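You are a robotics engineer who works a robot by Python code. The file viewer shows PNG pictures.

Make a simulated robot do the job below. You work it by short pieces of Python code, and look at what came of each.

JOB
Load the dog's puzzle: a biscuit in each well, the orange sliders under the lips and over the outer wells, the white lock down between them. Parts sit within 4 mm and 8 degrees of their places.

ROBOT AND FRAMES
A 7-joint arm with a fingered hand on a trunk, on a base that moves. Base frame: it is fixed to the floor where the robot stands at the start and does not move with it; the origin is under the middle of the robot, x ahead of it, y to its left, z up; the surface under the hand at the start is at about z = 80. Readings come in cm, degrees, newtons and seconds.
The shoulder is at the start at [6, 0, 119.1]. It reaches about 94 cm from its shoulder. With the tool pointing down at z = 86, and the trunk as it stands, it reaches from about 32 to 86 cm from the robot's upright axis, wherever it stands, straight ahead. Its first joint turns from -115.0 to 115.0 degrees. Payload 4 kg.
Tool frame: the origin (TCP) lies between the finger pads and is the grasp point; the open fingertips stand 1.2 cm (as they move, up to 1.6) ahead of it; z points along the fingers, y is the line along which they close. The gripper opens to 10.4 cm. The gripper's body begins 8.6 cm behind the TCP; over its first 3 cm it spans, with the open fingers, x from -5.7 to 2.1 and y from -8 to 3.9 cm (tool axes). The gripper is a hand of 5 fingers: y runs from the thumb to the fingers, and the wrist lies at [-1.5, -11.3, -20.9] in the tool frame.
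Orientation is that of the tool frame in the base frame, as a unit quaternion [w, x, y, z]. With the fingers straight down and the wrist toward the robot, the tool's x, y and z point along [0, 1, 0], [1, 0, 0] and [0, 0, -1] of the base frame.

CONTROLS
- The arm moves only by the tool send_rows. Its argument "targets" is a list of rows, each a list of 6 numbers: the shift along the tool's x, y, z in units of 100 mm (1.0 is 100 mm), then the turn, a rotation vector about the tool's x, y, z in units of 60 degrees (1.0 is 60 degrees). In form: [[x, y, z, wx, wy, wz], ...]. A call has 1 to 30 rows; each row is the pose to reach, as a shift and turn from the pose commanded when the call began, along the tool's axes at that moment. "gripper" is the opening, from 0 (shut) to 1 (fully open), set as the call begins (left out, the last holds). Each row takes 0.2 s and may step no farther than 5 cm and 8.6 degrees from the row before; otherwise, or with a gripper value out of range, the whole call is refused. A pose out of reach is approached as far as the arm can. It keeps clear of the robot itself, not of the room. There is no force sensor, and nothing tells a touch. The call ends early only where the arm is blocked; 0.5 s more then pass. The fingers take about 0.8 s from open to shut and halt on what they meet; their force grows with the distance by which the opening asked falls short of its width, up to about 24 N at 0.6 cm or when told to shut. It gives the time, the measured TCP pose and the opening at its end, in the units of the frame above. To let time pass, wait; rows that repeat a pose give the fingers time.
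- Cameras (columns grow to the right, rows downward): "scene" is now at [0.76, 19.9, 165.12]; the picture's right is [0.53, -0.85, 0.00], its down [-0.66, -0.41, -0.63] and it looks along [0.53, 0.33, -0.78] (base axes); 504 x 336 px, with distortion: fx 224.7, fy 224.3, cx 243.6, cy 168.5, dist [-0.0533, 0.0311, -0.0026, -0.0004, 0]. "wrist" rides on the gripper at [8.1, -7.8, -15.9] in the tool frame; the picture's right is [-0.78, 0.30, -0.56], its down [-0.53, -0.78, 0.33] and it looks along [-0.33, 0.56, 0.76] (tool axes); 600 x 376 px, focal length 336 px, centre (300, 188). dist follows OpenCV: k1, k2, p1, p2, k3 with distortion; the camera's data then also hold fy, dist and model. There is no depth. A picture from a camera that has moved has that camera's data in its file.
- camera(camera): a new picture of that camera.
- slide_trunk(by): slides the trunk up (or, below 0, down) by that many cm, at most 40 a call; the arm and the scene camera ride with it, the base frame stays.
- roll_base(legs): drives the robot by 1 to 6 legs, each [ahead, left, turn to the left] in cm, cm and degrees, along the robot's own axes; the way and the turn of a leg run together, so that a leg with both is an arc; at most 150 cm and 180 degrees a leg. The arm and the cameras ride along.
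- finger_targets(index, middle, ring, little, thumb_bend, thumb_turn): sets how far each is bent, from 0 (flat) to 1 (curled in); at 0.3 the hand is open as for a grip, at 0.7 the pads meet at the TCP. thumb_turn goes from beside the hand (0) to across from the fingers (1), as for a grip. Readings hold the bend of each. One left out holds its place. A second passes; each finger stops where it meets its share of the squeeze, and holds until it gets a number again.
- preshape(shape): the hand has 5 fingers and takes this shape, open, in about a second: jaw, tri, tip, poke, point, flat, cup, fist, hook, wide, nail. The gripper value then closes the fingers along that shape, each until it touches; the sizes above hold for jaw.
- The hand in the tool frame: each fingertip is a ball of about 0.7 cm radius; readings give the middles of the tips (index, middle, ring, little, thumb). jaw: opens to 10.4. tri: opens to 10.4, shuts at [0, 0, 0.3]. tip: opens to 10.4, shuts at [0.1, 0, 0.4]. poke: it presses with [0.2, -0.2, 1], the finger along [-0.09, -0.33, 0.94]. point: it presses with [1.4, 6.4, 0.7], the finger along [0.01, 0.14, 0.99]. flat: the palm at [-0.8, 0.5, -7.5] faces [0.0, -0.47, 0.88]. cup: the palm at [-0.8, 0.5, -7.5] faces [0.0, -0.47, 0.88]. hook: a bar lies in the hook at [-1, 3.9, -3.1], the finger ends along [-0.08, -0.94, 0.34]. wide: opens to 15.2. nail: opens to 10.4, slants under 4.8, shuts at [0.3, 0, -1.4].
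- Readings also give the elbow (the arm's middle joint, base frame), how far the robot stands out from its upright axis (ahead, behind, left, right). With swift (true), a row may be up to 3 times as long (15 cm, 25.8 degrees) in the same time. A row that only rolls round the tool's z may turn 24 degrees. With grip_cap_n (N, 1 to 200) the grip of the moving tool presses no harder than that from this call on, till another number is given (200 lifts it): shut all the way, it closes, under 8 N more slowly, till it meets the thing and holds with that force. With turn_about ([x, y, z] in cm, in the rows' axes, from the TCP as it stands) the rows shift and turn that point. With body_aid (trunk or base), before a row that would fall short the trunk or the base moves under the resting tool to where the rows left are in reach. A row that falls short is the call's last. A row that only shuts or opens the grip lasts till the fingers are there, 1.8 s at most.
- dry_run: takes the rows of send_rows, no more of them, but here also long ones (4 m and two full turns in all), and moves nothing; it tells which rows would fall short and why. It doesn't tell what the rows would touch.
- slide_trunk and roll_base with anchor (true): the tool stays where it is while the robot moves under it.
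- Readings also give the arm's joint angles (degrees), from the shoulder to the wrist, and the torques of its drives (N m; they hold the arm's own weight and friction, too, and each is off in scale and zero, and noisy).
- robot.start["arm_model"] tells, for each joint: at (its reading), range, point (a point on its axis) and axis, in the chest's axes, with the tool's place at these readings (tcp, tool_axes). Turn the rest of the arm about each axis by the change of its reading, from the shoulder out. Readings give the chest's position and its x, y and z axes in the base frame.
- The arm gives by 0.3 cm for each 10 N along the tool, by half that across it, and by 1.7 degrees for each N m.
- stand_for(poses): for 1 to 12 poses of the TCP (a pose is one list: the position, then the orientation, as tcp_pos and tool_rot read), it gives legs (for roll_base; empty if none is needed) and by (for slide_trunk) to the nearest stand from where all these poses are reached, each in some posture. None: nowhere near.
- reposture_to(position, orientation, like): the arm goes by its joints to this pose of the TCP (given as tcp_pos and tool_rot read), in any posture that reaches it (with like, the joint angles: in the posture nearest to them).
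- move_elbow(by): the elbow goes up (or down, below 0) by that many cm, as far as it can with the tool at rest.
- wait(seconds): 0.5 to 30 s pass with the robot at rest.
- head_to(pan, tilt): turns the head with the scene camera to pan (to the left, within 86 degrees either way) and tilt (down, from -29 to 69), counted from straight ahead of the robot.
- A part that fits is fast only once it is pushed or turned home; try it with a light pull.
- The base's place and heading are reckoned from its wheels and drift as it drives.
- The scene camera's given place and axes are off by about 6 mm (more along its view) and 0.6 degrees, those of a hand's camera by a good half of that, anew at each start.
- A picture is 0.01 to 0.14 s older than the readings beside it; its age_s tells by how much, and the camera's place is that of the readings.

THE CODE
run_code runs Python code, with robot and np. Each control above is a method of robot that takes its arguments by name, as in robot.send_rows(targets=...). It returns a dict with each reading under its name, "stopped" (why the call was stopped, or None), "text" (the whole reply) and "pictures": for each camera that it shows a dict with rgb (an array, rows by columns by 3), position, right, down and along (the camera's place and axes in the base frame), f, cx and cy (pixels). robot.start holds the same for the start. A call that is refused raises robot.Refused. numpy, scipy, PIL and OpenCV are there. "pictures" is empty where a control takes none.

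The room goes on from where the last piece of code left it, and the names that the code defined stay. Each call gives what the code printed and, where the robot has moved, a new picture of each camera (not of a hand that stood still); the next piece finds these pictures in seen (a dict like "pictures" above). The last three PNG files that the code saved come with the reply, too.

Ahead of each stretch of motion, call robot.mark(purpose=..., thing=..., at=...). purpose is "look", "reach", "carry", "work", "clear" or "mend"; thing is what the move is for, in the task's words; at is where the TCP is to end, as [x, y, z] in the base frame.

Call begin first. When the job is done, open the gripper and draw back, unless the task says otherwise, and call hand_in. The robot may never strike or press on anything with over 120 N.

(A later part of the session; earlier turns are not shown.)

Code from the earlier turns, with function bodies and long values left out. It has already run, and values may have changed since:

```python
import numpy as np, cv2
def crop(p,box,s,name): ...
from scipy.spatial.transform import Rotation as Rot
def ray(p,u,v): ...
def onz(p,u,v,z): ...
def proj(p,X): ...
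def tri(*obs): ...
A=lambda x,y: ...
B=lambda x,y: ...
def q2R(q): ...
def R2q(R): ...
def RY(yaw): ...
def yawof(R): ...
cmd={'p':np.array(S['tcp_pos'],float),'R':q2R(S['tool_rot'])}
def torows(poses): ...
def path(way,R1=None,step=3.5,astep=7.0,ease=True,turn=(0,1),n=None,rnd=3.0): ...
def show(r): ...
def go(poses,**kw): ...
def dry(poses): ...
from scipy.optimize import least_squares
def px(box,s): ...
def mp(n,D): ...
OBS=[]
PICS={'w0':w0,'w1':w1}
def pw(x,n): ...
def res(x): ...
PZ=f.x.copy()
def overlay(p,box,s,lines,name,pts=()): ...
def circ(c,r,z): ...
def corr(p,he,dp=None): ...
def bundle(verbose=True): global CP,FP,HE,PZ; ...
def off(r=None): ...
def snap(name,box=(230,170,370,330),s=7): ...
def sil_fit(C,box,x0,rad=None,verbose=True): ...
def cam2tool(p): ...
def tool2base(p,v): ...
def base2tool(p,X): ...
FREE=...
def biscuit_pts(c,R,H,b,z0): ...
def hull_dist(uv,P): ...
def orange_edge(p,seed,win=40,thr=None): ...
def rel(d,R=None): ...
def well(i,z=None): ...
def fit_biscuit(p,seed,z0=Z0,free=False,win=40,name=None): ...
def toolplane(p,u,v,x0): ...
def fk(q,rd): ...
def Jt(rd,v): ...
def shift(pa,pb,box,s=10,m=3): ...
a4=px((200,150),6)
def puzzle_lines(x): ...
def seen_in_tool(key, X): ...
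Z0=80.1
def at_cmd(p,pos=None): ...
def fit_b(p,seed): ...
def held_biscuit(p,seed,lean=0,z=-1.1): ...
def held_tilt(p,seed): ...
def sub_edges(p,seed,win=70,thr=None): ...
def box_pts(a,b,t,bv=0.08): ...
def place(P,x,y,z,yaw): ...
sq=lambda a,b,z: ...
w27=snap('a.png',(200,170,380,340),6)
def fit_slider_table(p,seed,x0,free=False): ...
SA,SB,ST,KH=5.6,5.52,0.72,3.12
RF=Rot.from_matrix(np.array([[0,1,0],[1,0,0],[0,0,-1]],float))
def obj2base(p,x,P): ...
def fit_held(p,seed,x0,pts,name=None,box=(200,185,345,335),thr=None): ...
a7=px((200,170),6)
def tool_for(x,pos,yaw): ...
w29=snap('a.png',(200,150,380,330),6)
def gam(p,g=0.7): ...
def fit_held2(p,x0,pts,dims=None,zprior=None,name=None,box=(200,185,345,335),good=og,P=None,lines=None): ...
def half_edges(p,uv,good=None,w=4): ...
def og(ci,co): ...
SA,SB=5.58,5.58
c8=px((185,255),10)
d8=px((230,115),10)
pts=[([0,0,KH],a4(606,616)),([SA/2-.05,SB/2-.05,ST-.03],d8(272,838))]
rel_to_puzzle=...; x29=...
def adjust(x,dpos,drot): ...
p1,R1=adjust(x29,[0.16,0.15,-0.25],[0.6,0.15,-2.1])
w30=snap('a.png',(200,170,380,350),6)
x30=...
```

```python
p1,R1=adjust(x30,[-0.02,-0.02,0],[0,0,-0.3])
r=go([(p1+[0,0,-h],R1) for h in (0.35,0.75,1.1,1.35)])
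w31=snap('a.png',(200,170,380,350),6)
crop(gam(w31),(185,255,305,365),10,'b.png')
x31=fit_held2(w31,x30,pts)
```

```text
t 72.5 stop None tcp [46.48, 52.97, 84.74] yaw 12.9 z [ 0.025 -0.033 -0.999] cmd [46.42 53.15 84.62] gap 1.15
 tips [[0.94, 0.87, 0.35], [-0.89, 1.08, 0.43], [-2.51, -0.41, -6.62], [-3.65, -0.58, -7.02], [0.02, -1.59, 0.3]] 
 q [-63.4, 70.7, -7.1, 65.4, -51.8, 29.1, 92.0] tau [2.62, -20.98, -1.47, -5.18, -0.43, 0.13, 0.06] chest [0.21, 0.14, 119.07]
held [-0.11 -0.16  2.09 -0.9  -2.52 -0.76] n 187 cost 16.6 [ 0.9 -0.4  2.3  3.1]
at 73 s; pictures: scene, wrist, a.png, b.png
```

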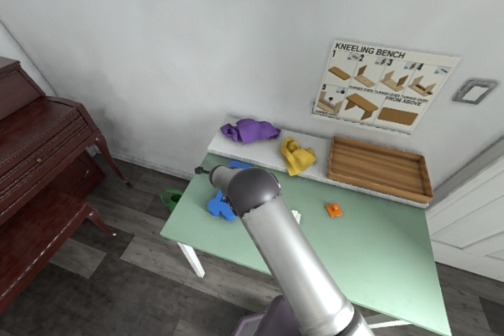

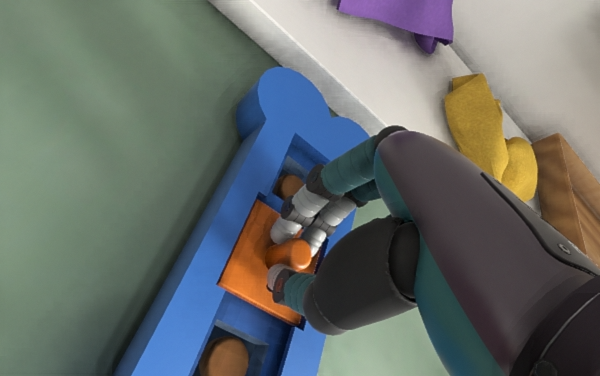

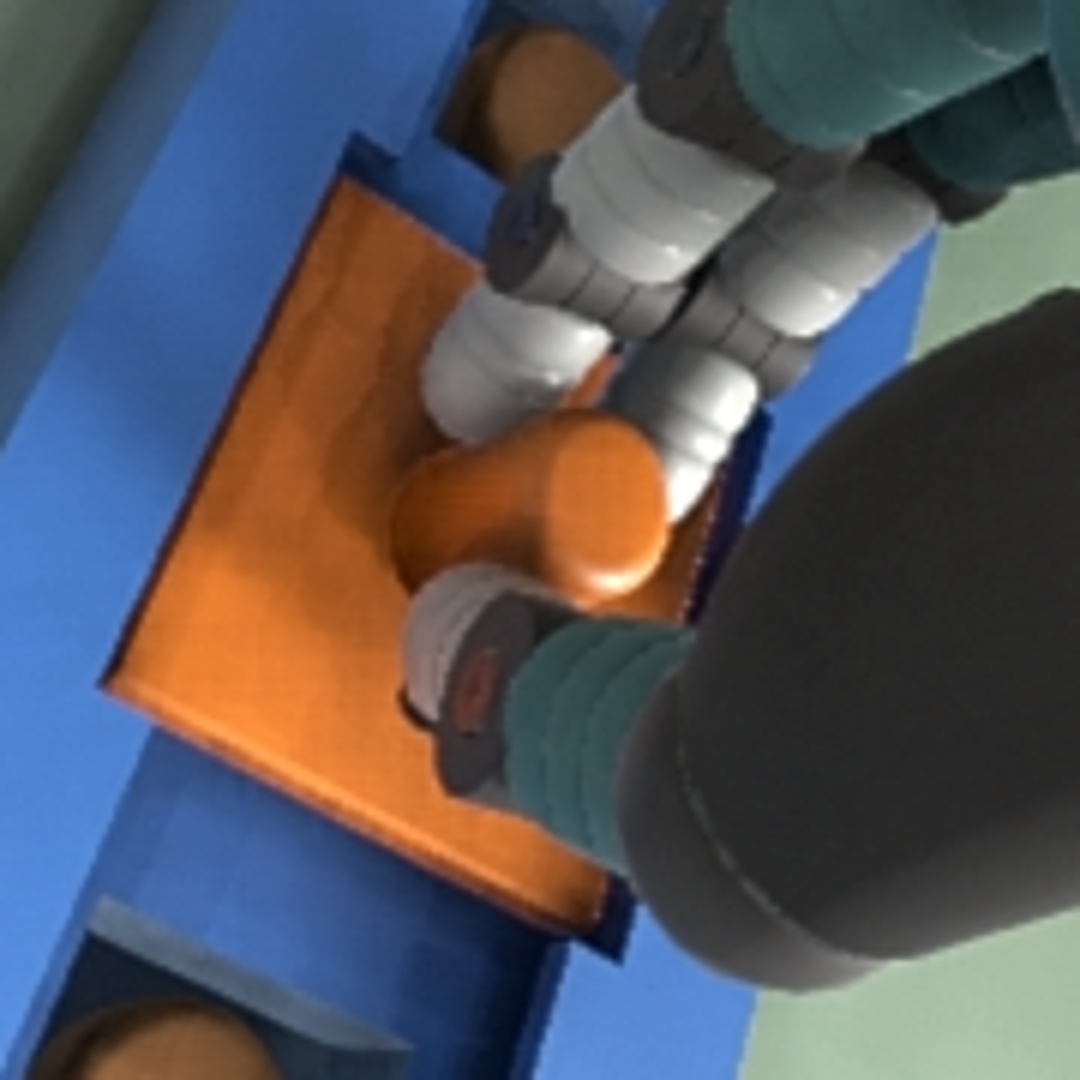

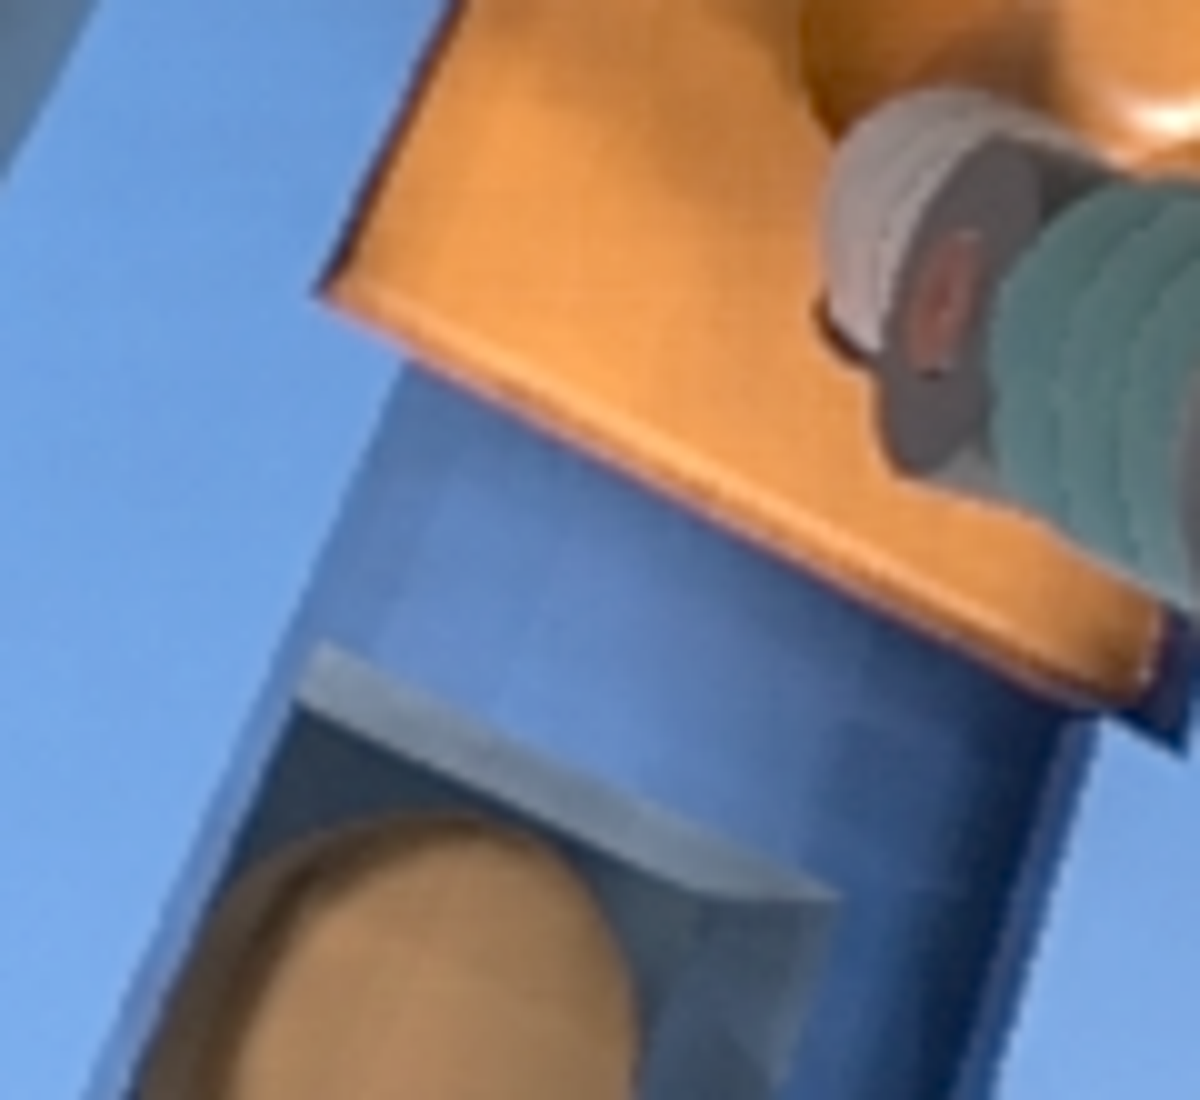

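```python
U=np.array([np.cos(np.radians(PZ[3])),np.sin(np.radians(PZ[3])),0]);V=np.array([-U[1],U[0],0])
P_mid=cmd['p'].copy(); Rs=cmd['R']
robot.mark(purpose='work',thing='first orange slider',at=[float(x) for x in P_mid+6*U])
r=go([(P_mid+U*s_+[0,0,0.02],Rs) for s_ in (0.3,0.8,1.4)],grip_cap_n=6)
w32=snap('a.png',(200,150,380,350),6)
overlay(corr(w32,HE),(160,80,400,376),4,puzzle_lines(PZ),'b.png')
```

```text
t 73.7 stop None tcp [47.76, 53.34, 84.78] yaw 12.9 z [ 0.024 -0.034 -0.999] cmd [47.79 53.46 84.64] gap 1.03
 tips [[0.79, 0.89, 0.4], [-0.89, 1.08, 0.43], [-2.51, -0.41, -6.62], [-3.65, -0.58, -7.02], [0.02, -1.59, 0.3]] 
 q [-61.6, 72.0, -5.8, 62.2, -51.0, 30.2, 88.9] tau [3.71, -19.83, -0.91, -5.69, -0.22, 0.06, 0.09] chest [0.18, 0.11, 119.07]
at 74 s; pictures: scene, wrist, a.png, b.png
```

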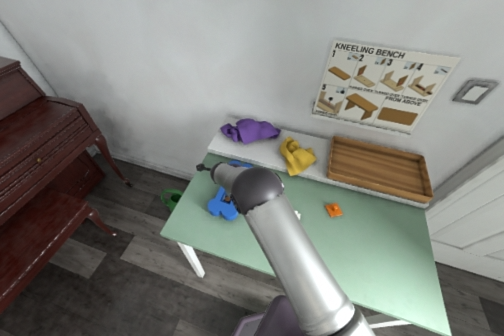

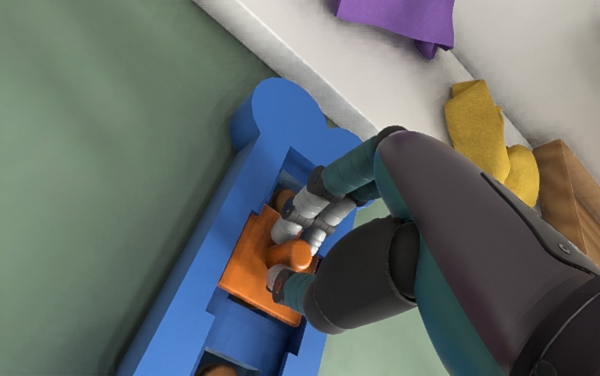

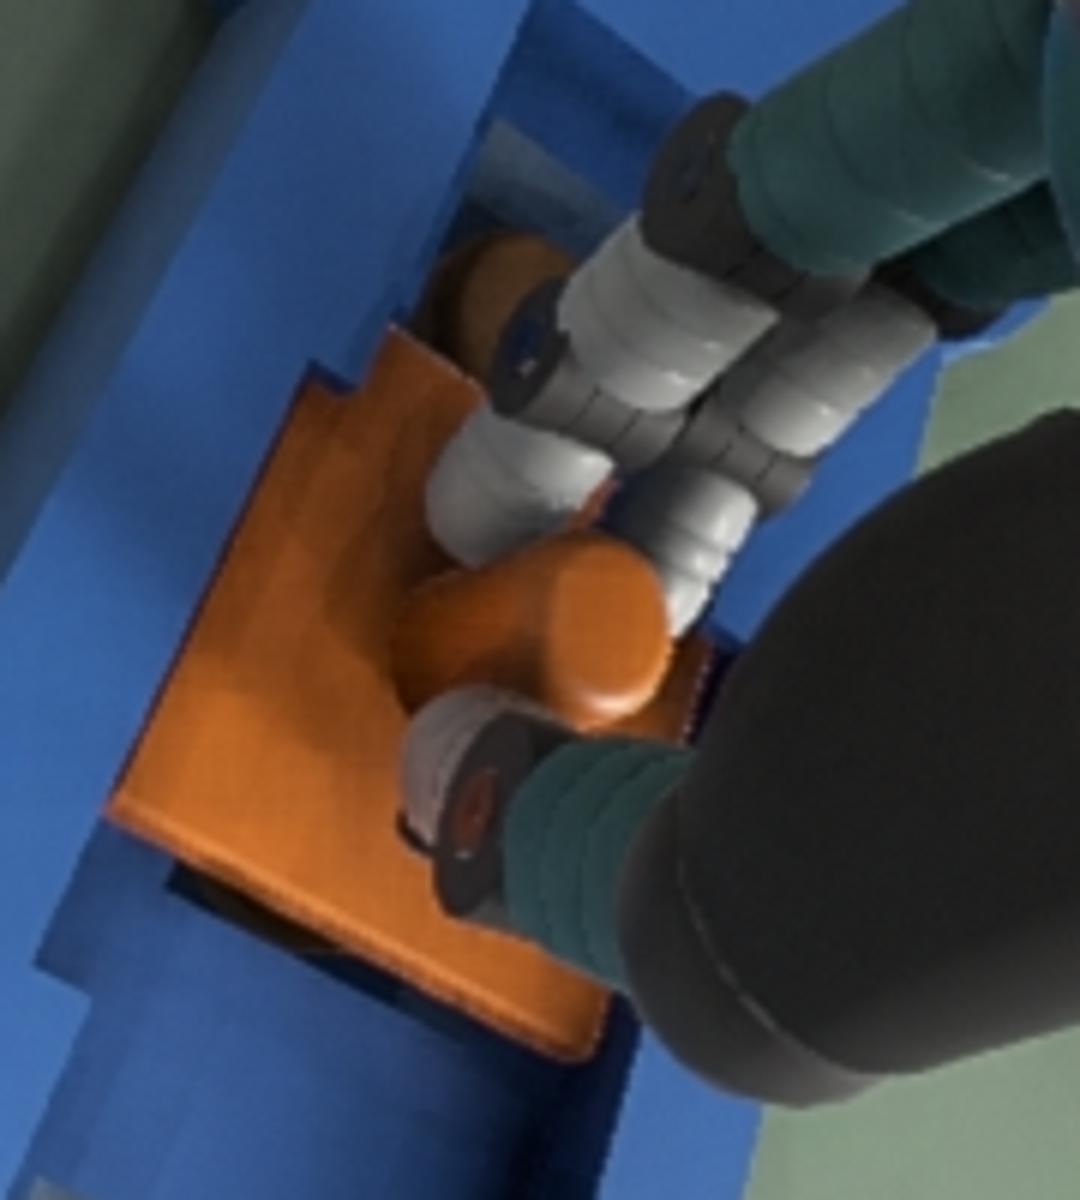

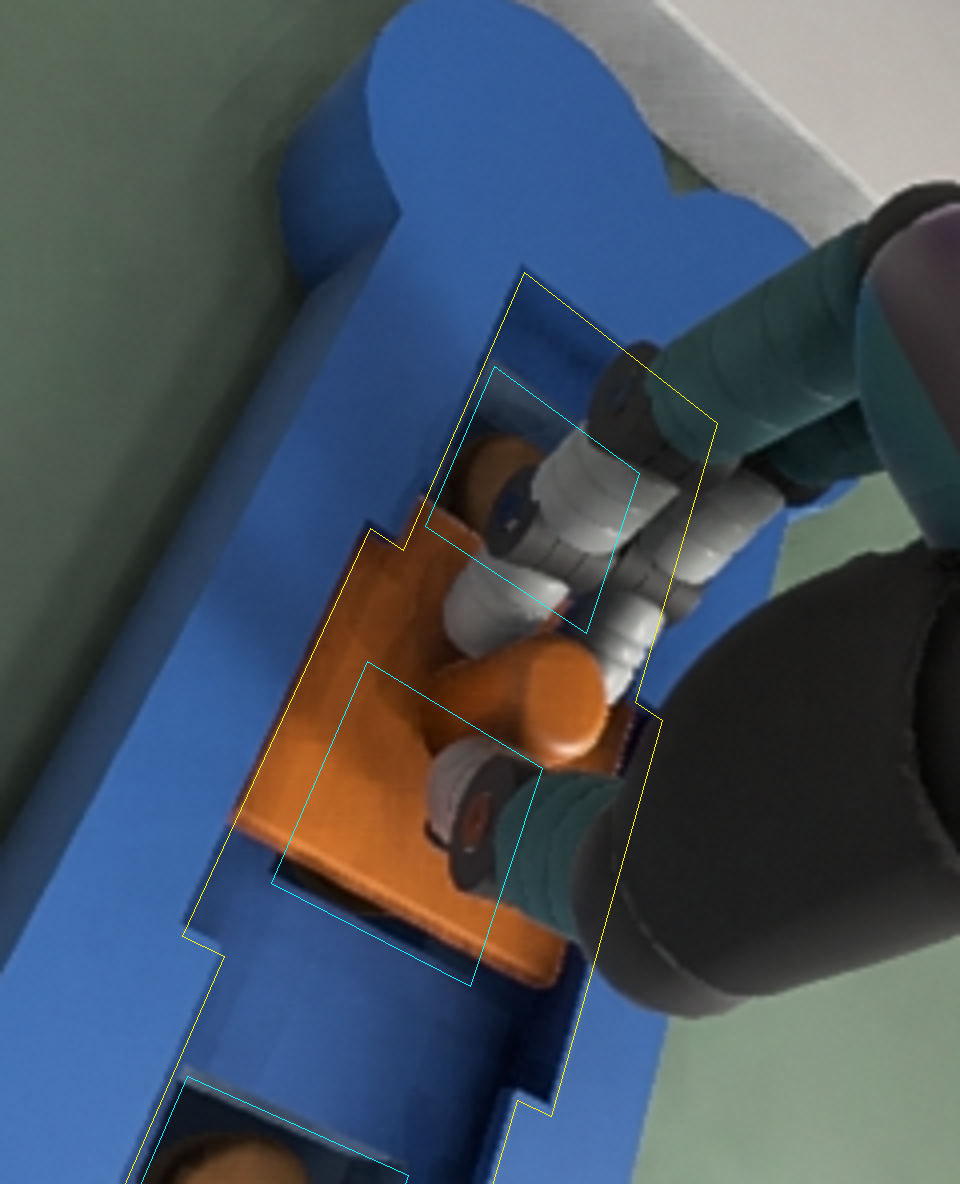

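```python
r=go([(P_mid+U*s_+[0,0,0.08],Rs) for s_ in (2.1,3.1,4.1,5.0,5.6,6.02)])
w33=snap('a.png',(190,150,380,376),5)
overlay(corr(w33,HE),(160,80,400,376),4,puzzle_lines(PZ),'b.png')
```

```text
t 75.4 stop None tcp [52.31, 54.39, 84.82] yaw 12.9 z [ 0.029 -0.031 -0.999] cmd [52.29 54.5  84.7 ] gap 1.0
 tips [[0.79, 0.89, 0.4], [-0.89, 1.08, 0.43], [-2.51, -0.41, -6.62], [-3.65, -0.58, -7.02], [0.02, -1.59, 0.3]] 
 q [-56.6, 76.5, -2.4, 51.6, -48.7, 33.3, 80.4] tau [3.23, -22.27, -0.64, -6.91, -0.58, -0.06, 0.17] chest [0.23, 0.13, 119.06]
at 75 s; pictures: scene, wrist, a.png, b.png
```

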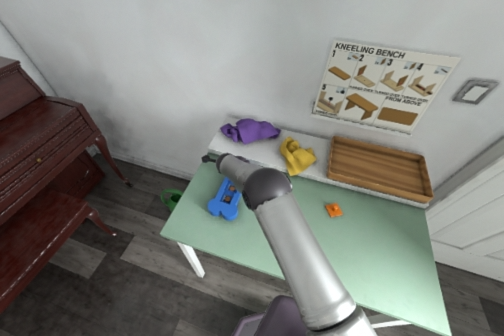

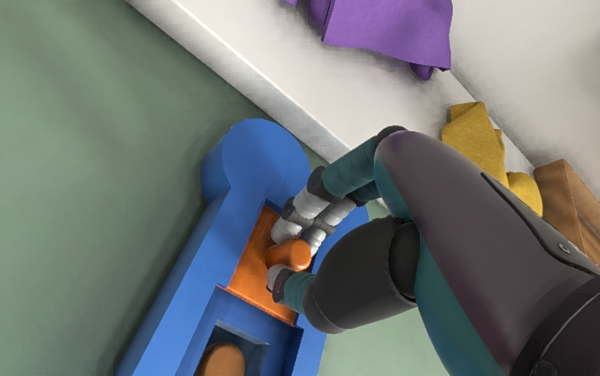

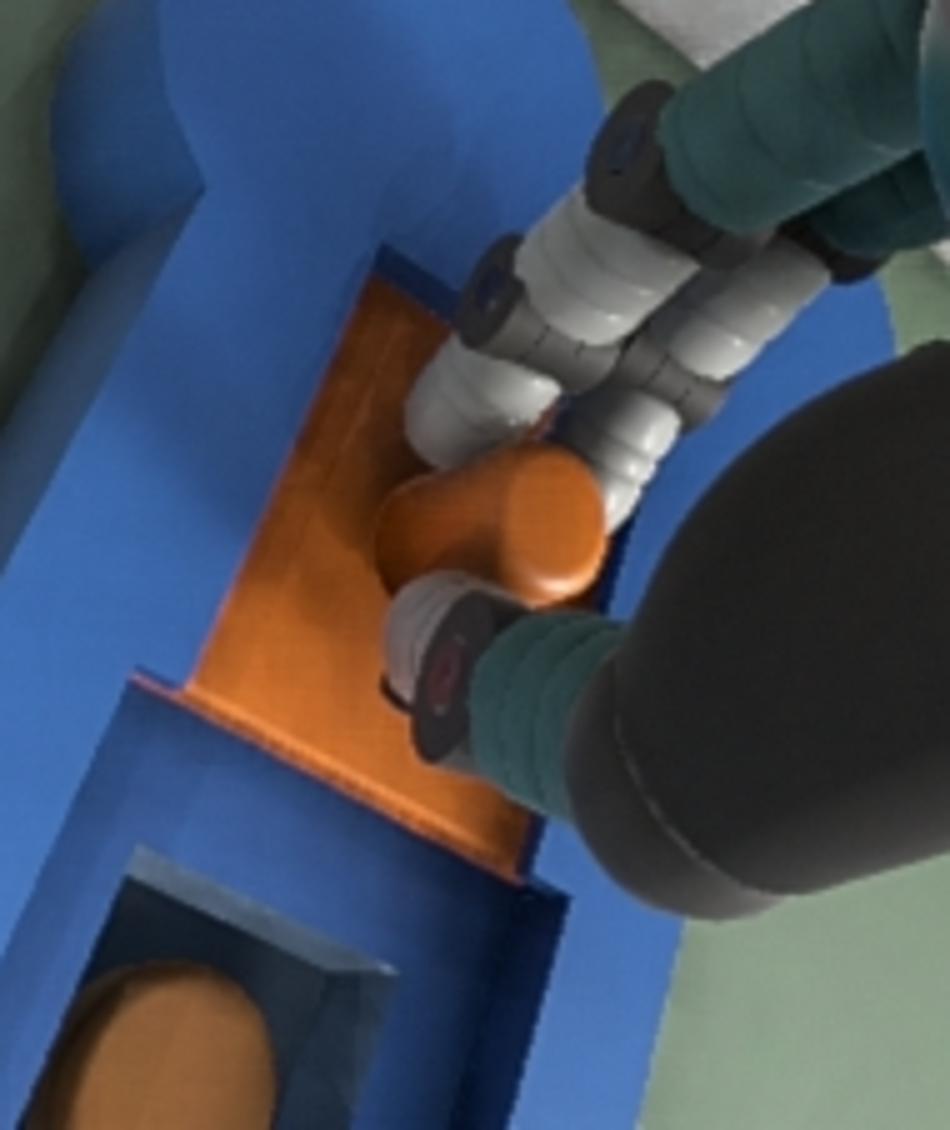

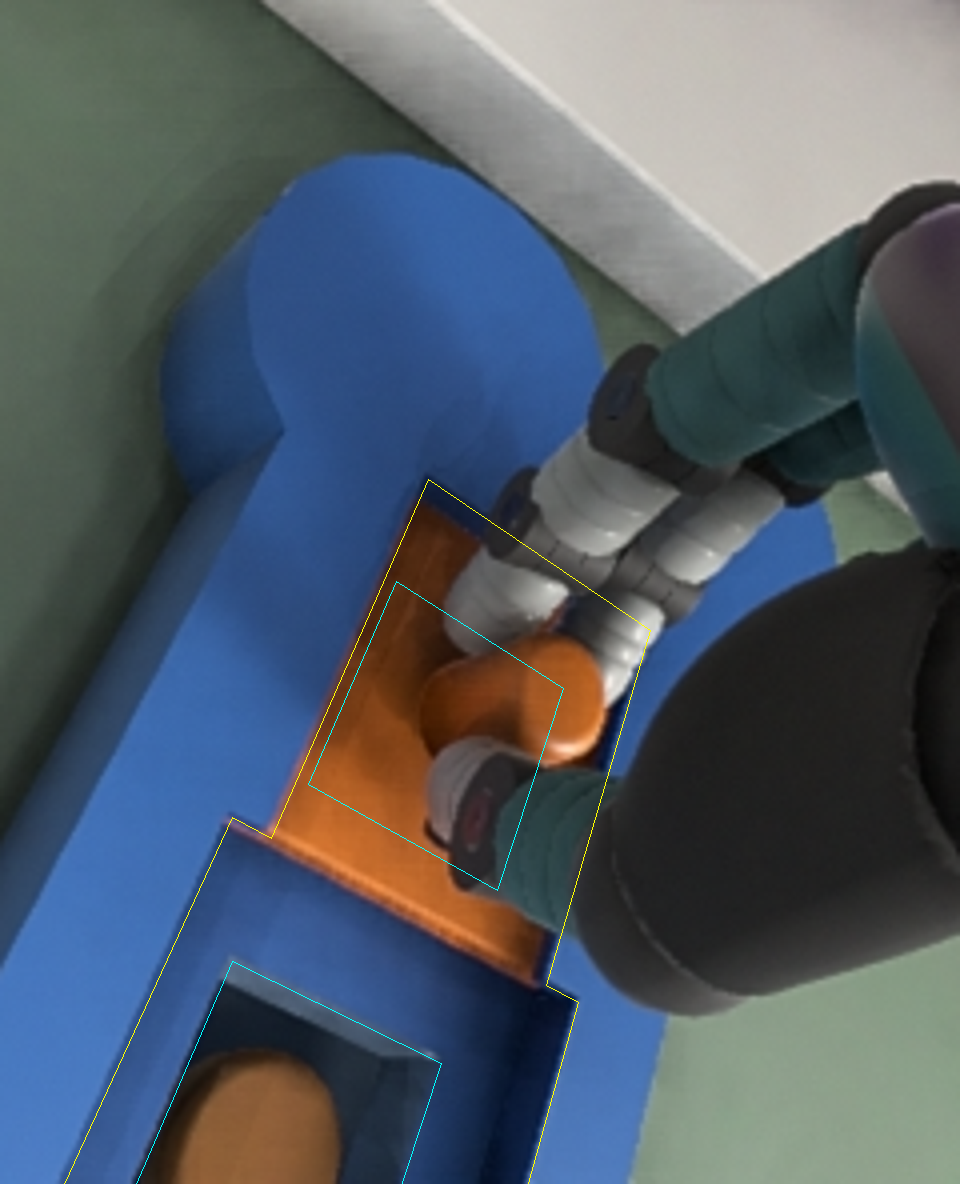

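```python
def pnp(p,obs):
    def rs(d): 
        C=corr(p,HE,d); return np.r_[np.concatenate([(proj(C,pw(PZ,n))[0]-uv)/0.4 for n,uv in obs]),d[:3]/0.3,d[3:]/np.array([.15,.15,.6])]
    f=least_squares(rs,np.zeros(6)); print('pose corr',f.x.round(2),'rms',np.sqrt(np.mean(f.fun[:-6]**2)).round(2)); return corr(p,HE,f.x)
def inP(X): return Rot.from_euler('z',-PZ[3],degrees=True).apply(np.array(X)-PZ[:3]).round(2)
e=px((190,150),5)
C=pnp(w33,[(('end',1,1),e(383,239)),(('gap',1,1),e(137,666)),(('gap',1,-1),e(570,897)),(('well',1,1,0),e(139,845)),(('well',1,-1,0),e(400,971)),(('lip',1,-1),e(531,875))])
zf=PZ[2]-PZ[10]
print('knob top',inP(onz(C,*e(553,516),zf+KH)),'near bottom edge',inP(onz(C,*e(200,718),zf)),inP(onz(C,*e(500,879),zf)),'far top edge',inP(onz(C,*e(400,291),zf+ST)))
Rz=Rot.from_euler('z',PZ[3],degrees=True)
def Pz(P,u,v=0): return PZ[:3]+Rz.apply(np.array(P)+[u,v,-PZ[10]])
overlay(C,(200,185,345,350),8,[(Pz(sq(SA,SB,ST),5.98),'cyan'),(Pz(sq(SA,SB,0),5.98),'white'),(Pz(circ([0,0],.9,ST),5.98),'cyan'),(Pz(circ([0,0],.7,KH),5.98),'green'),puzzle_lines(PZ)[0]],'a.png')
```

```text
pose corr [ 0.01 -0.05 -0.05 -0.05  0.04 -0.14] rms 0.57
knob top [5.9  0.03 2.03] near bottom edge [ 3.17  1.65 -1.09] [ 3.13 -2.65 -1.09] far top edge [ 8.68  1.72 -0.37]
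at 75 s; pictures: a.png
```

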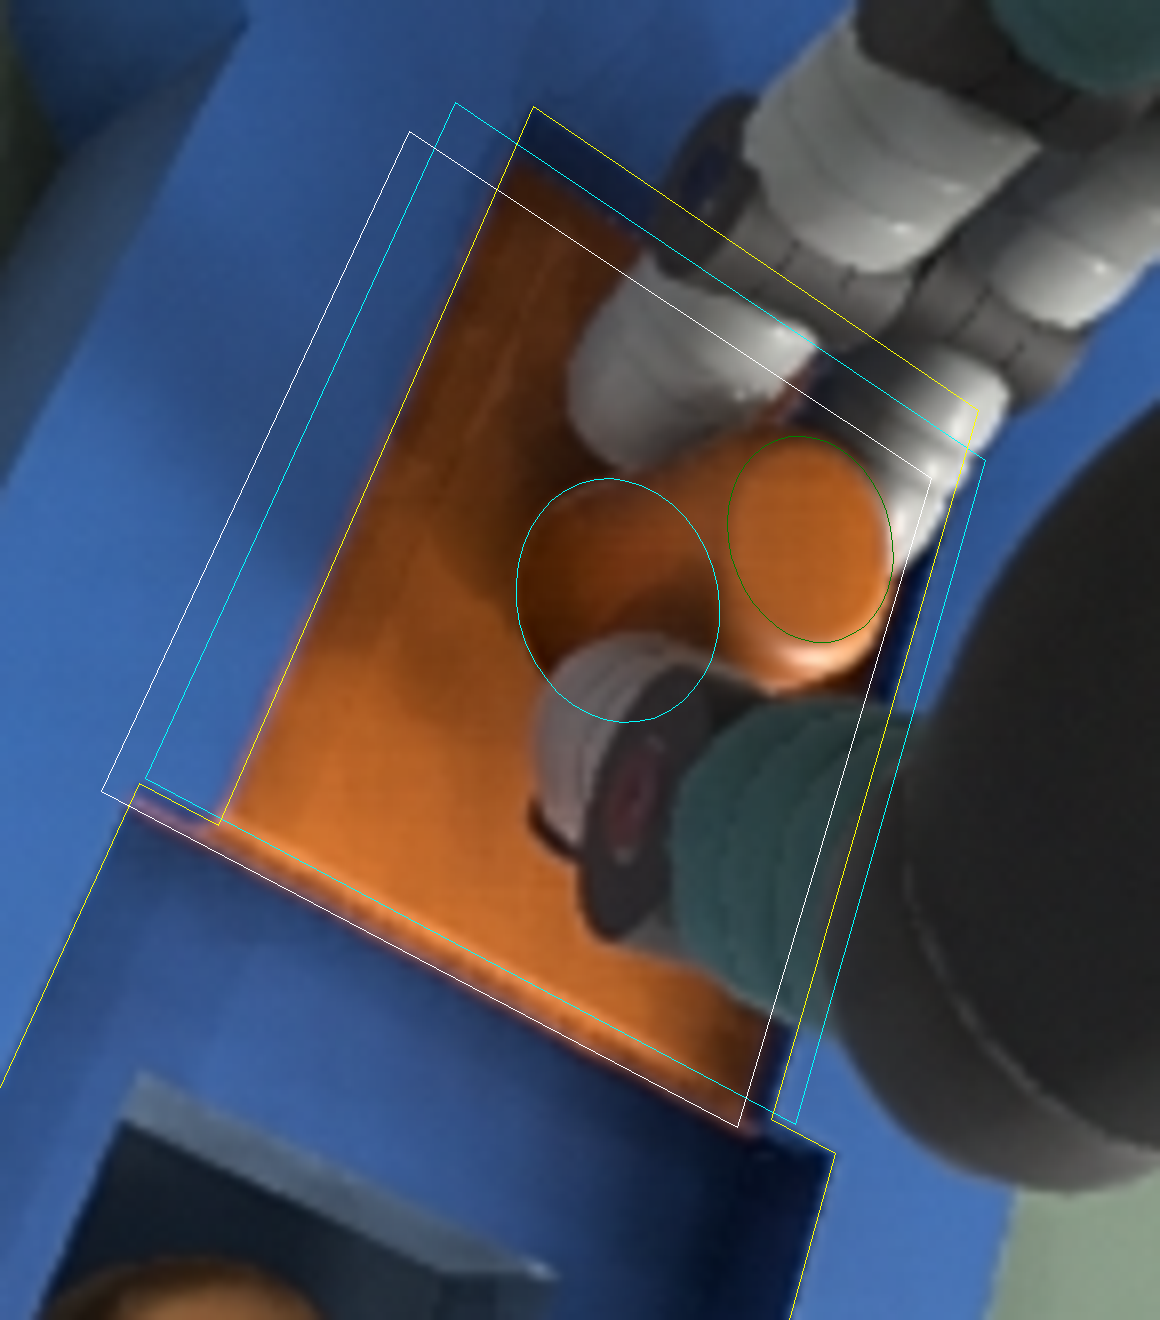

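```python
C27=corr(w27,HE); print(onz(C27,474,153,80.8),onz(C27,463,128,80.8),onz(C27,482,174,80.8))
robot.mark(purpose='clear',thing='first orange slider',at=[float(x) for x in cmd['p']+[0,0,4]])
r=go([(cmd['p'],Rs)],gripper=0.3)
robot.mark(purpose='reach',thing='second orange slider',at=[60.9,10.4,82.35])
Rg=RY(43)
ps=path([cmd['p']+[0,0,6.0],[60.4,14,90],[60.9,10.4,88.0]],Rg,step=4.0,turn=(0.12,0.9),rnd=3)
print(len(ps)); r=go(ps)
w34=snap('a.png',(170,180,350,360),6)
```

```text
[61.09217638  9.9115673  80.8       ] [64.20168609 10.99649233 80.8       ] [58.4838777   9.32128449 80.8       ]
t 76.9 stop None tcp [52.34, 54.4, 84.79] yaw 12.9 z [ 0.032 -0.031 -0.999] cmd [52.29 54.5  84.7 ] gap 3.09
 tips [[0.81, 2.27, 0.46], [-0.85, 2.31, 0.42], [-2.5, -0.63, -5.84], [-3.52, -0.79, -6.14], [0.01, -2.39, 0.37]] 
 q [-56.6, 76.5, -2.5, 51.6, -48.7, 33.3, 80.5] tau [1.92, -23.35, -0.69, -7.1, -0.52, -0.15, 0.08] chest [0.24, 0.14, 119.06]
17
t 81.0 stop None tcp [60.89, 10.45, 88.08] yaw 42.9 z [ 0.002 -0.001 -1.   ] cmd [60.9 10.4 88. ] gap 3.09
 tips [[0.81, 2.27, 0.46], [-0.85, 2.31, 0.42], [-2.5, -0.69, -5.59], [-3.52, -0.79, -6.14], [0.01, -2.39, 0.37]] 
 q [-15.8, 57.9, -19.2, 92.3, -83.8, -35.4, 60.8] tau [3.09, -18.34, -1.49, -4.77, 0.31, -0.37, 0.27] chest [0.21, 0.19, 119.11]
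at 81 s; pictures: scene, wrist, a.png
```

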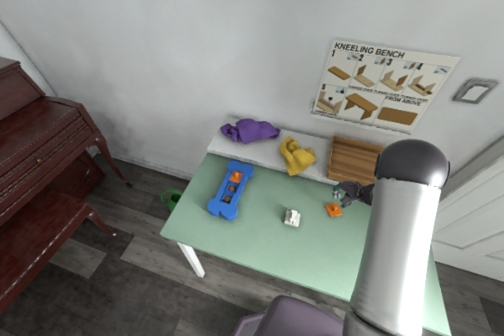

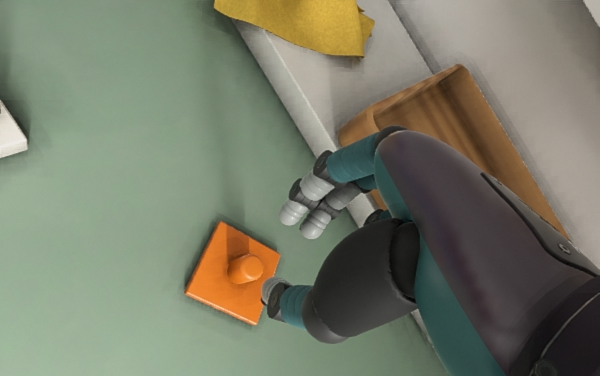

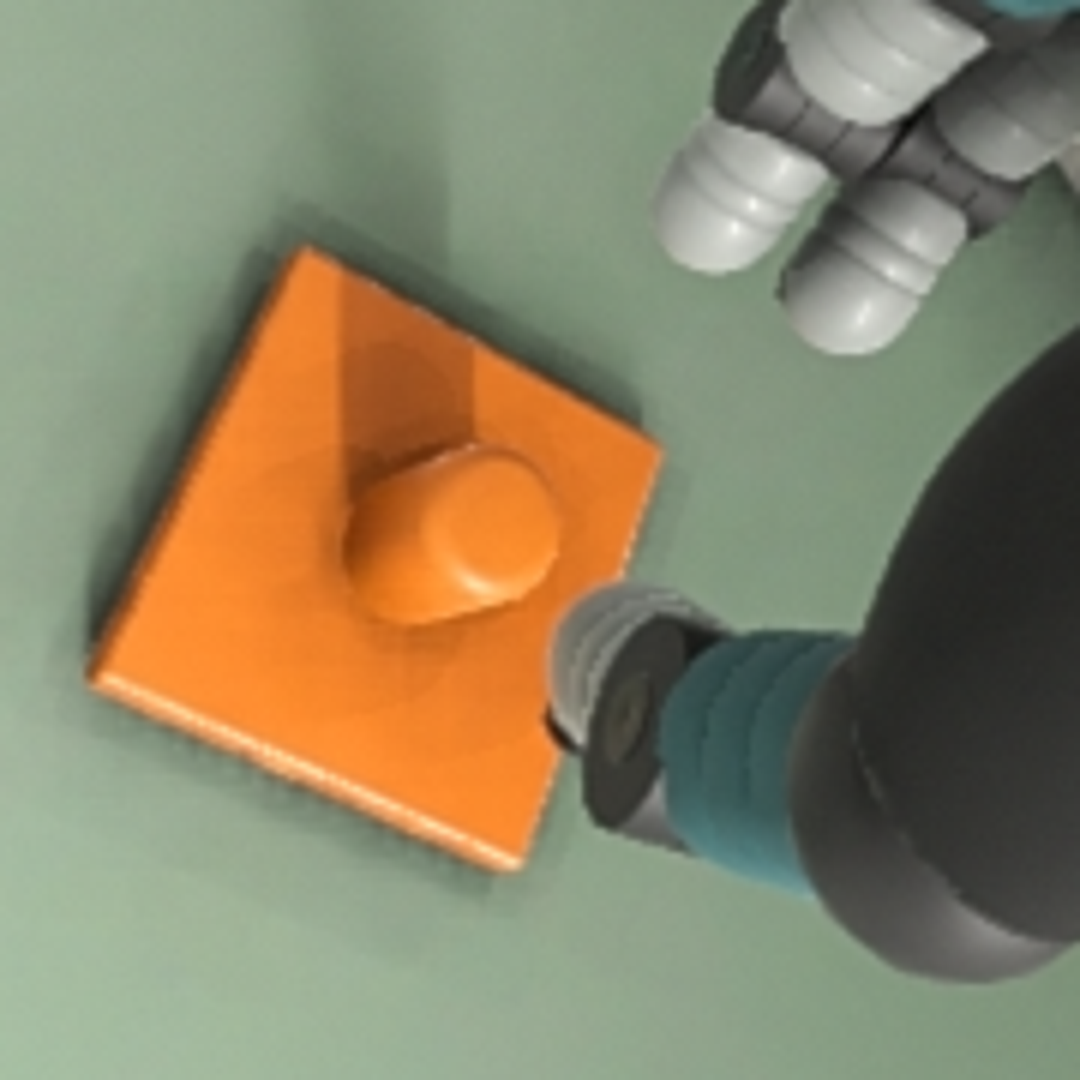

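```python
x,C=fit_slider_table(w34,(225,270),[60.9,10.4,44],True)
x=np.r_[x[:3],5.6,5.6,.7]
for it in range(4):
    pr=lambda x:proj(C,place(box_pts(*x[3:6],0.1),x[0],x[1],Z0,x[2]))
    E=half_edges(w34,pr(x),og,5 if it==0 else 3.6)
    f=least_squares(lambda x:np.r_[hull_dist(pr(x),E),(x[5]-.7)*10],x,loss='cauchy',f_scale=.5);x=f.x
print(x.round(2),len(E),round(f.cost,1),cam2tool(w34)[0])
overlay(C,(170,210,290,340),9,[(place(sq(x[3],x[4],x[5]),x[0],x[1],Z0,x[2]),'cyan'),(place(sq(x[3],x[4],0),x[0],x[1],Z0,x[2]),'blue'),(circ(x,.9,Z0+ST),'cyan'),(circ(x,.7,Z0+KH),'blue')],'a.png')
s2=x
```

```text
slider [60.78 10.43 44.59  5.63  5.59  0.91] n 251 cost 4.4 tool [ 0.1  -0.07  7.9 ]
[60.88 10.37 44.62  5.6   5.51  0.7 ] 186 3.3 [60.85798102 10.32634492 87.98367593]
at 81 s; pictures: a.png
```

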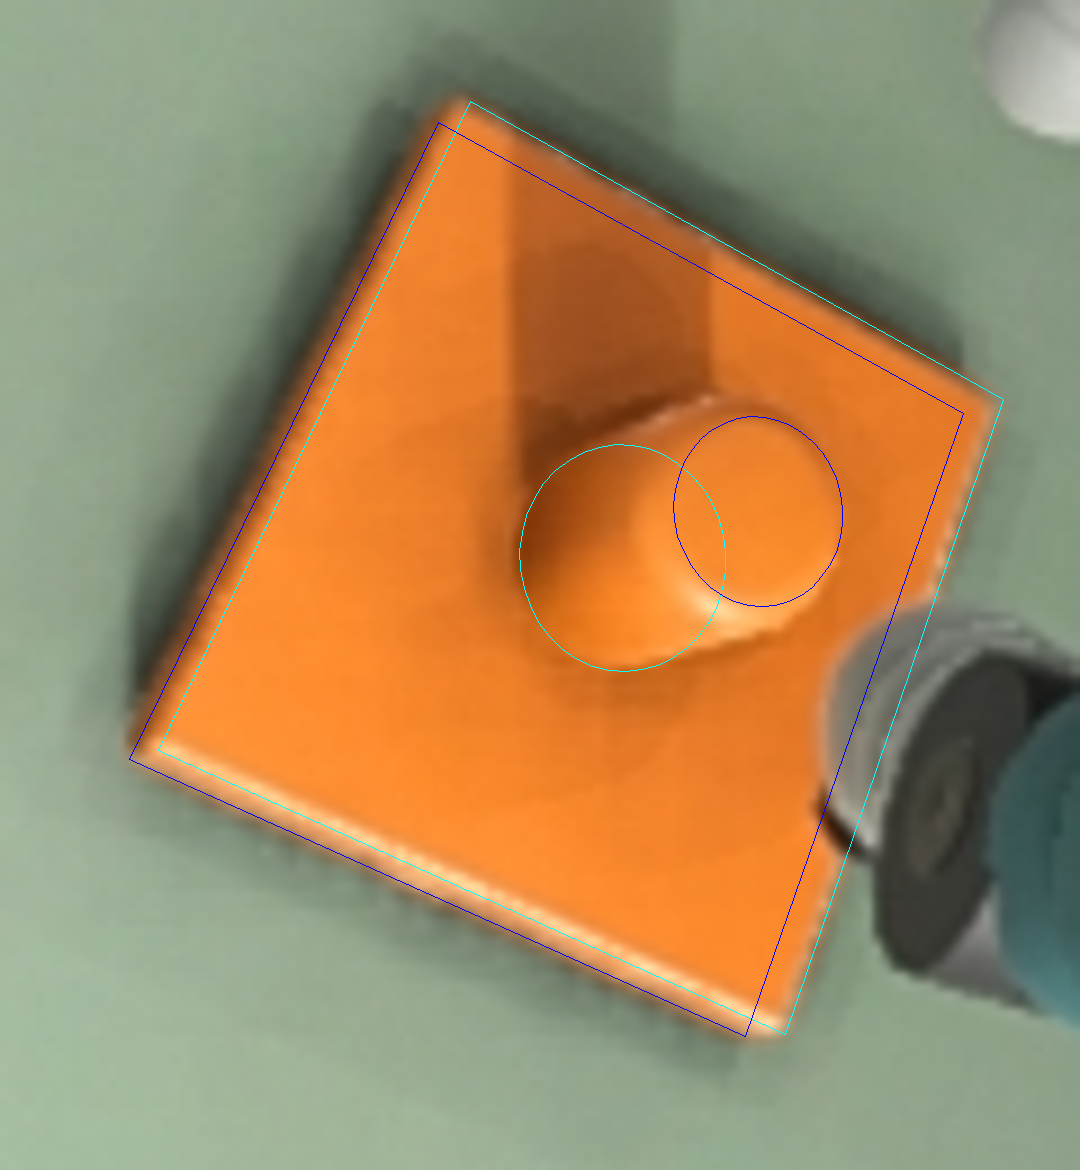

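```python
Rg=RY(44.6); K=np.array([60.85,10.39,0])
T=K-Rg.apply([0.0,-0.1,0]);T[2]=82.35
r=go(path([T+[0,0,2.5],T],Rg,step=1.6,turn=(0,0.6),rnd=1))
w35=snap('b.png',(200,170,380,340),6)
x,C=fit_slider_table(w35,(245,255),[60.85,10.39,44.6])
dt=Rg.inv().apply([x[0],x[1],Z0]-cmd['p'])
if abs(dt[0])<0.25 and abs(dt[1]+0.1)<0.3:
    r=go([(cmd['p'],Rg)],gripper=0,grip_cap_n=8)
    robot.mark(purpose='carry',thing='second orange slider',at=[46.2,53.0,84.8])
    if 0.7<r['finger_gap']<2.2:
        r=go([(cmd['p']+[0,0,h],Rg) for h in (0.7,1.8,3.0)])
    w36=snap('a.png',(200,170,380,340),6)
```

```text
t 82.4 stop None tcp [61.0, 10.47, 82.14] yaw 44.7 z [ 0.004  0.    -1.   ] cmd [60.92 10.46 82.35] gap 3.09
 tips [[0.81, 2.27, 0.46], [-0.85, 2.31, 0.42], [-2.5, -0.69, -5.59], [-3.52, -0.79, -6.14], [0.01, -2.39, 0.37]] 
 q [-13.8, 66.0, -16.7, 88.2, -77.4, -35.4, 52.4] tau [2.84, -19.46, -1.38, -4.84, 0.4, -0.49, 0.15] chest [0.22, 0.19, 119.11]
slider [60.81 10.3  44.65] n 178 cost 8.4 tool [-0.04 -0.19  2.25]
t 83.9 stop None tcp [61.0, 10.46, 82.14] yaw 44.6 z [ 0.004  0.    -1.   ] cmd [60.92 10.46 82.35] gap 1.03
 tips [[0.88, 0.98, 0.4], [-0.95, 1.26, 0.36], [-2.53, -0.67, -5.93], [-3.51, -0.76, -6.41], [0.07, -1.41, 0.33]] 
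 q [-13.8, 66.0, -16.7, 88.2, -77.3, -35.4, 52.3] tau [2.35, -20.17, -1.28, -4.27, 0.39, -0.64, 0.04] chest [0.22, 0.19, 119.11]
t 85.1 stop None tcp [61.13, 10.3, 85.2] yaw 44.6 z [ 0.003  0.003 -1.   ] cmd [60.92 10.46 85.35] gap 0.97
 tips [[0.74, 1.01, 0.48], [-0.87, 1.15, 0.42], [-2.57, -0.4, -6.7], [-3.72, -0.58, -7.1], [0.07, -1.41, 0.33]] 
 q [-14.4, 61.8, -17.9, 90.0, -81.5, -35.9, 56.5] tau [3.0, -19.96, -1.21, -4.62, 0.29, -0.65, 0.15] chest [0.22, 0.19, 119.11]
at 85 s; pictures: scene, wrist, b.png, a.png
```

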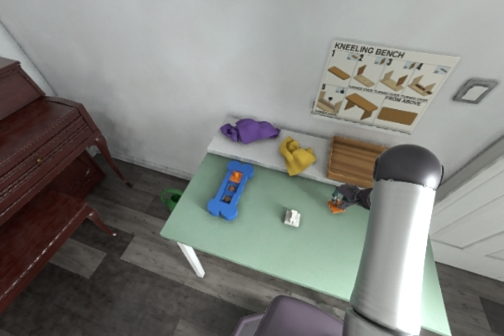

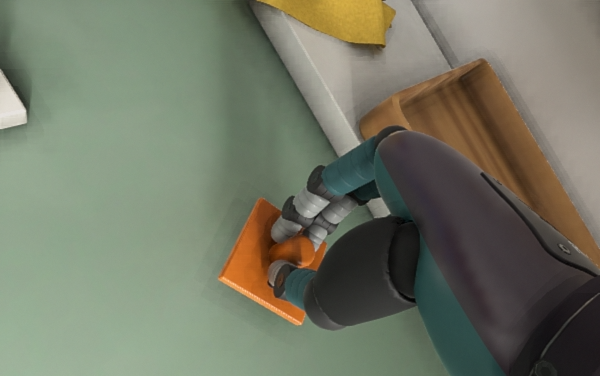

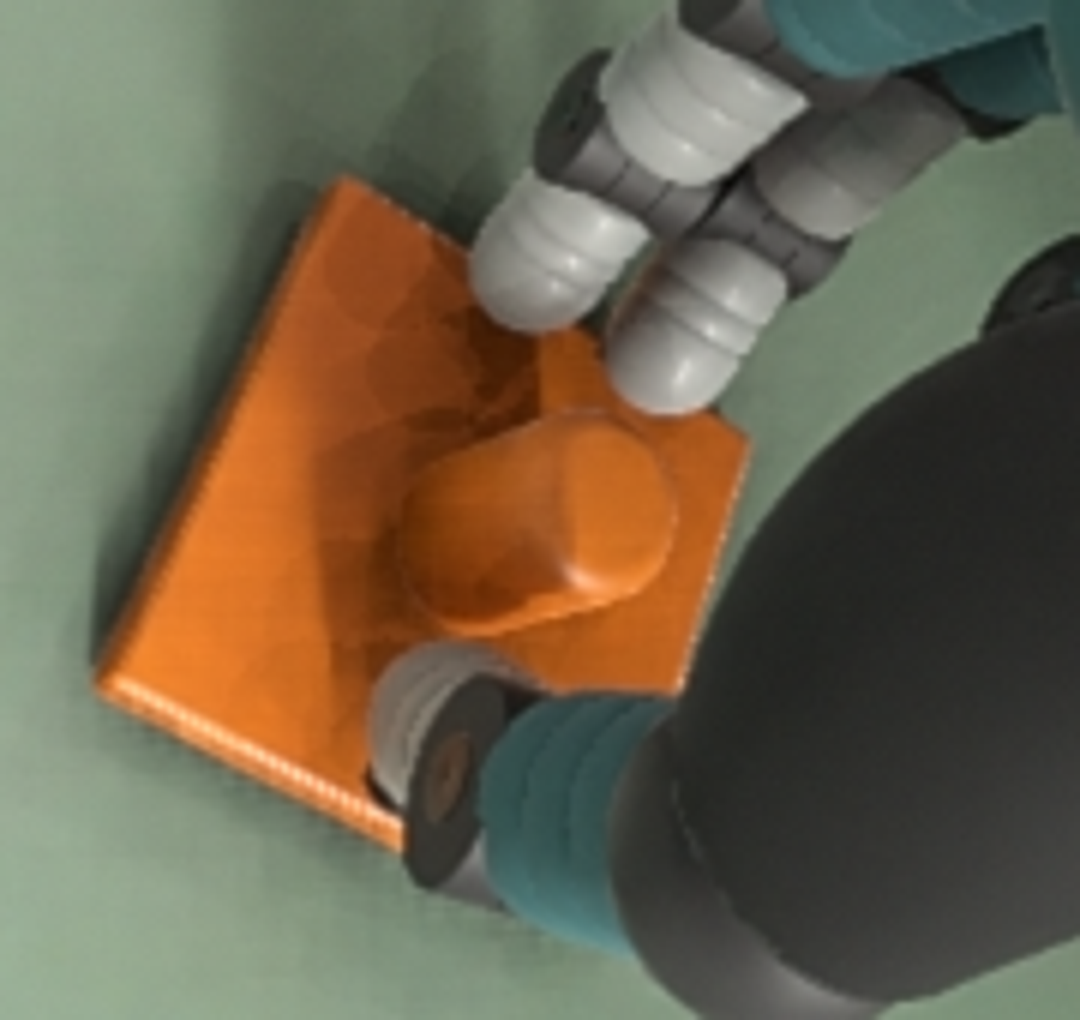

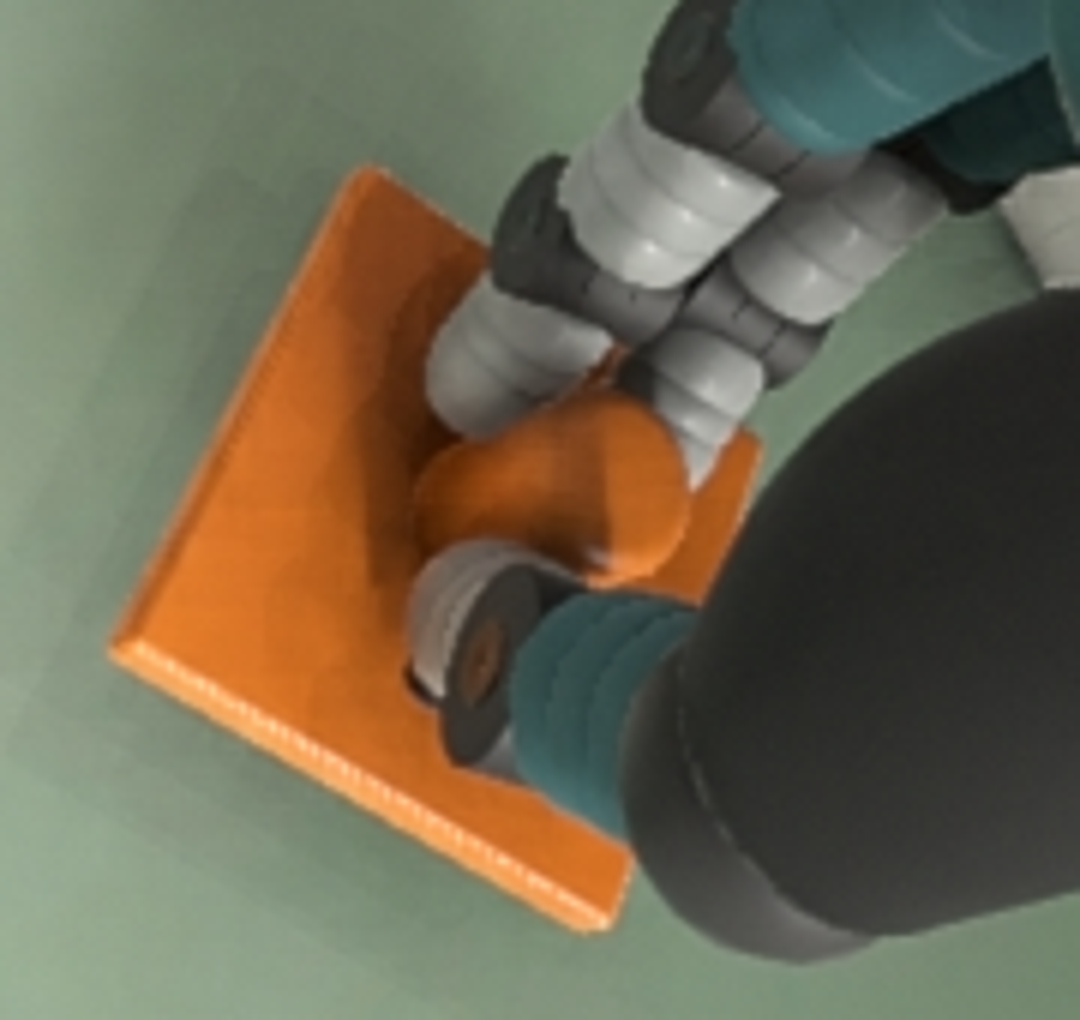

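```python
pts2=[([0,0,KH],a7(630,478)),([SA/2-.05,SB/2-.05,ST-.03],a7(372,168))]
x36=fit_held2(w36,[0,0,2.2,0,0,0],pts2,name='c.png')
x36=fit_held2(w36,x36,pts2,zprior=2.15)
xs=x36.copy()
Tp,Rp=tool_for(xs,well(0,84.2),PZ[3]); Tp+=[0,0.1,0]; print(Tp,yawof(Rp))
ps=path([cmd['p']+[-0.5,1.5,4.5],Tp+[0.5,-3,3.0],Tp],Rp,step=3.6,turn=(0.05,0.85))
r=go(ps)
w37=snap('a.png',(200,170,380,350),6)
crop(gam(w37),(185,255,315,365),10,'b.png')
crop(gam(w37),(230,115,340,225),10,'c.png')
```

```text
held [-0.11 -0.03  2.12  1.97  0.54  2.21] n 193 cost 2.0 [ 0.3 -0.6  0.7  0.1]
held [-0.12 -0.02  2.14  1.87  0.57  2.19] n 193 cost 2.3 [ 0.1 -0.4  0.7  0.2 -0.3]
[46.14774513 53.20516719 86.33885034] 15.15554691566478
t 89.2 stop None tcp [46.22, 53.05, 86.33] yaw 15.1 z [ 0.034  0.002 -0.999] cmd [46.15 53.21 86.34] gap 0.89
 tips [[0.75, 0.89, 0.46], [-0.87, 1.15, 0.42], [-2.57, -0.4, -6.7], [-3.72, -0.58, -7.1], [-0.01, -1.38, 0.32]] 
 q [-73.2, 70.2, -24.6, 69.5, -24.3, 19.4, 75.6] tau [2.3, -21.96, -3.28, -5.94, -0.28, -0.3, 0.15] chest [0.07, 0.33, 119.12]
at 89 s; pictures: scene, wrist, a.png, b.png, c.png
```

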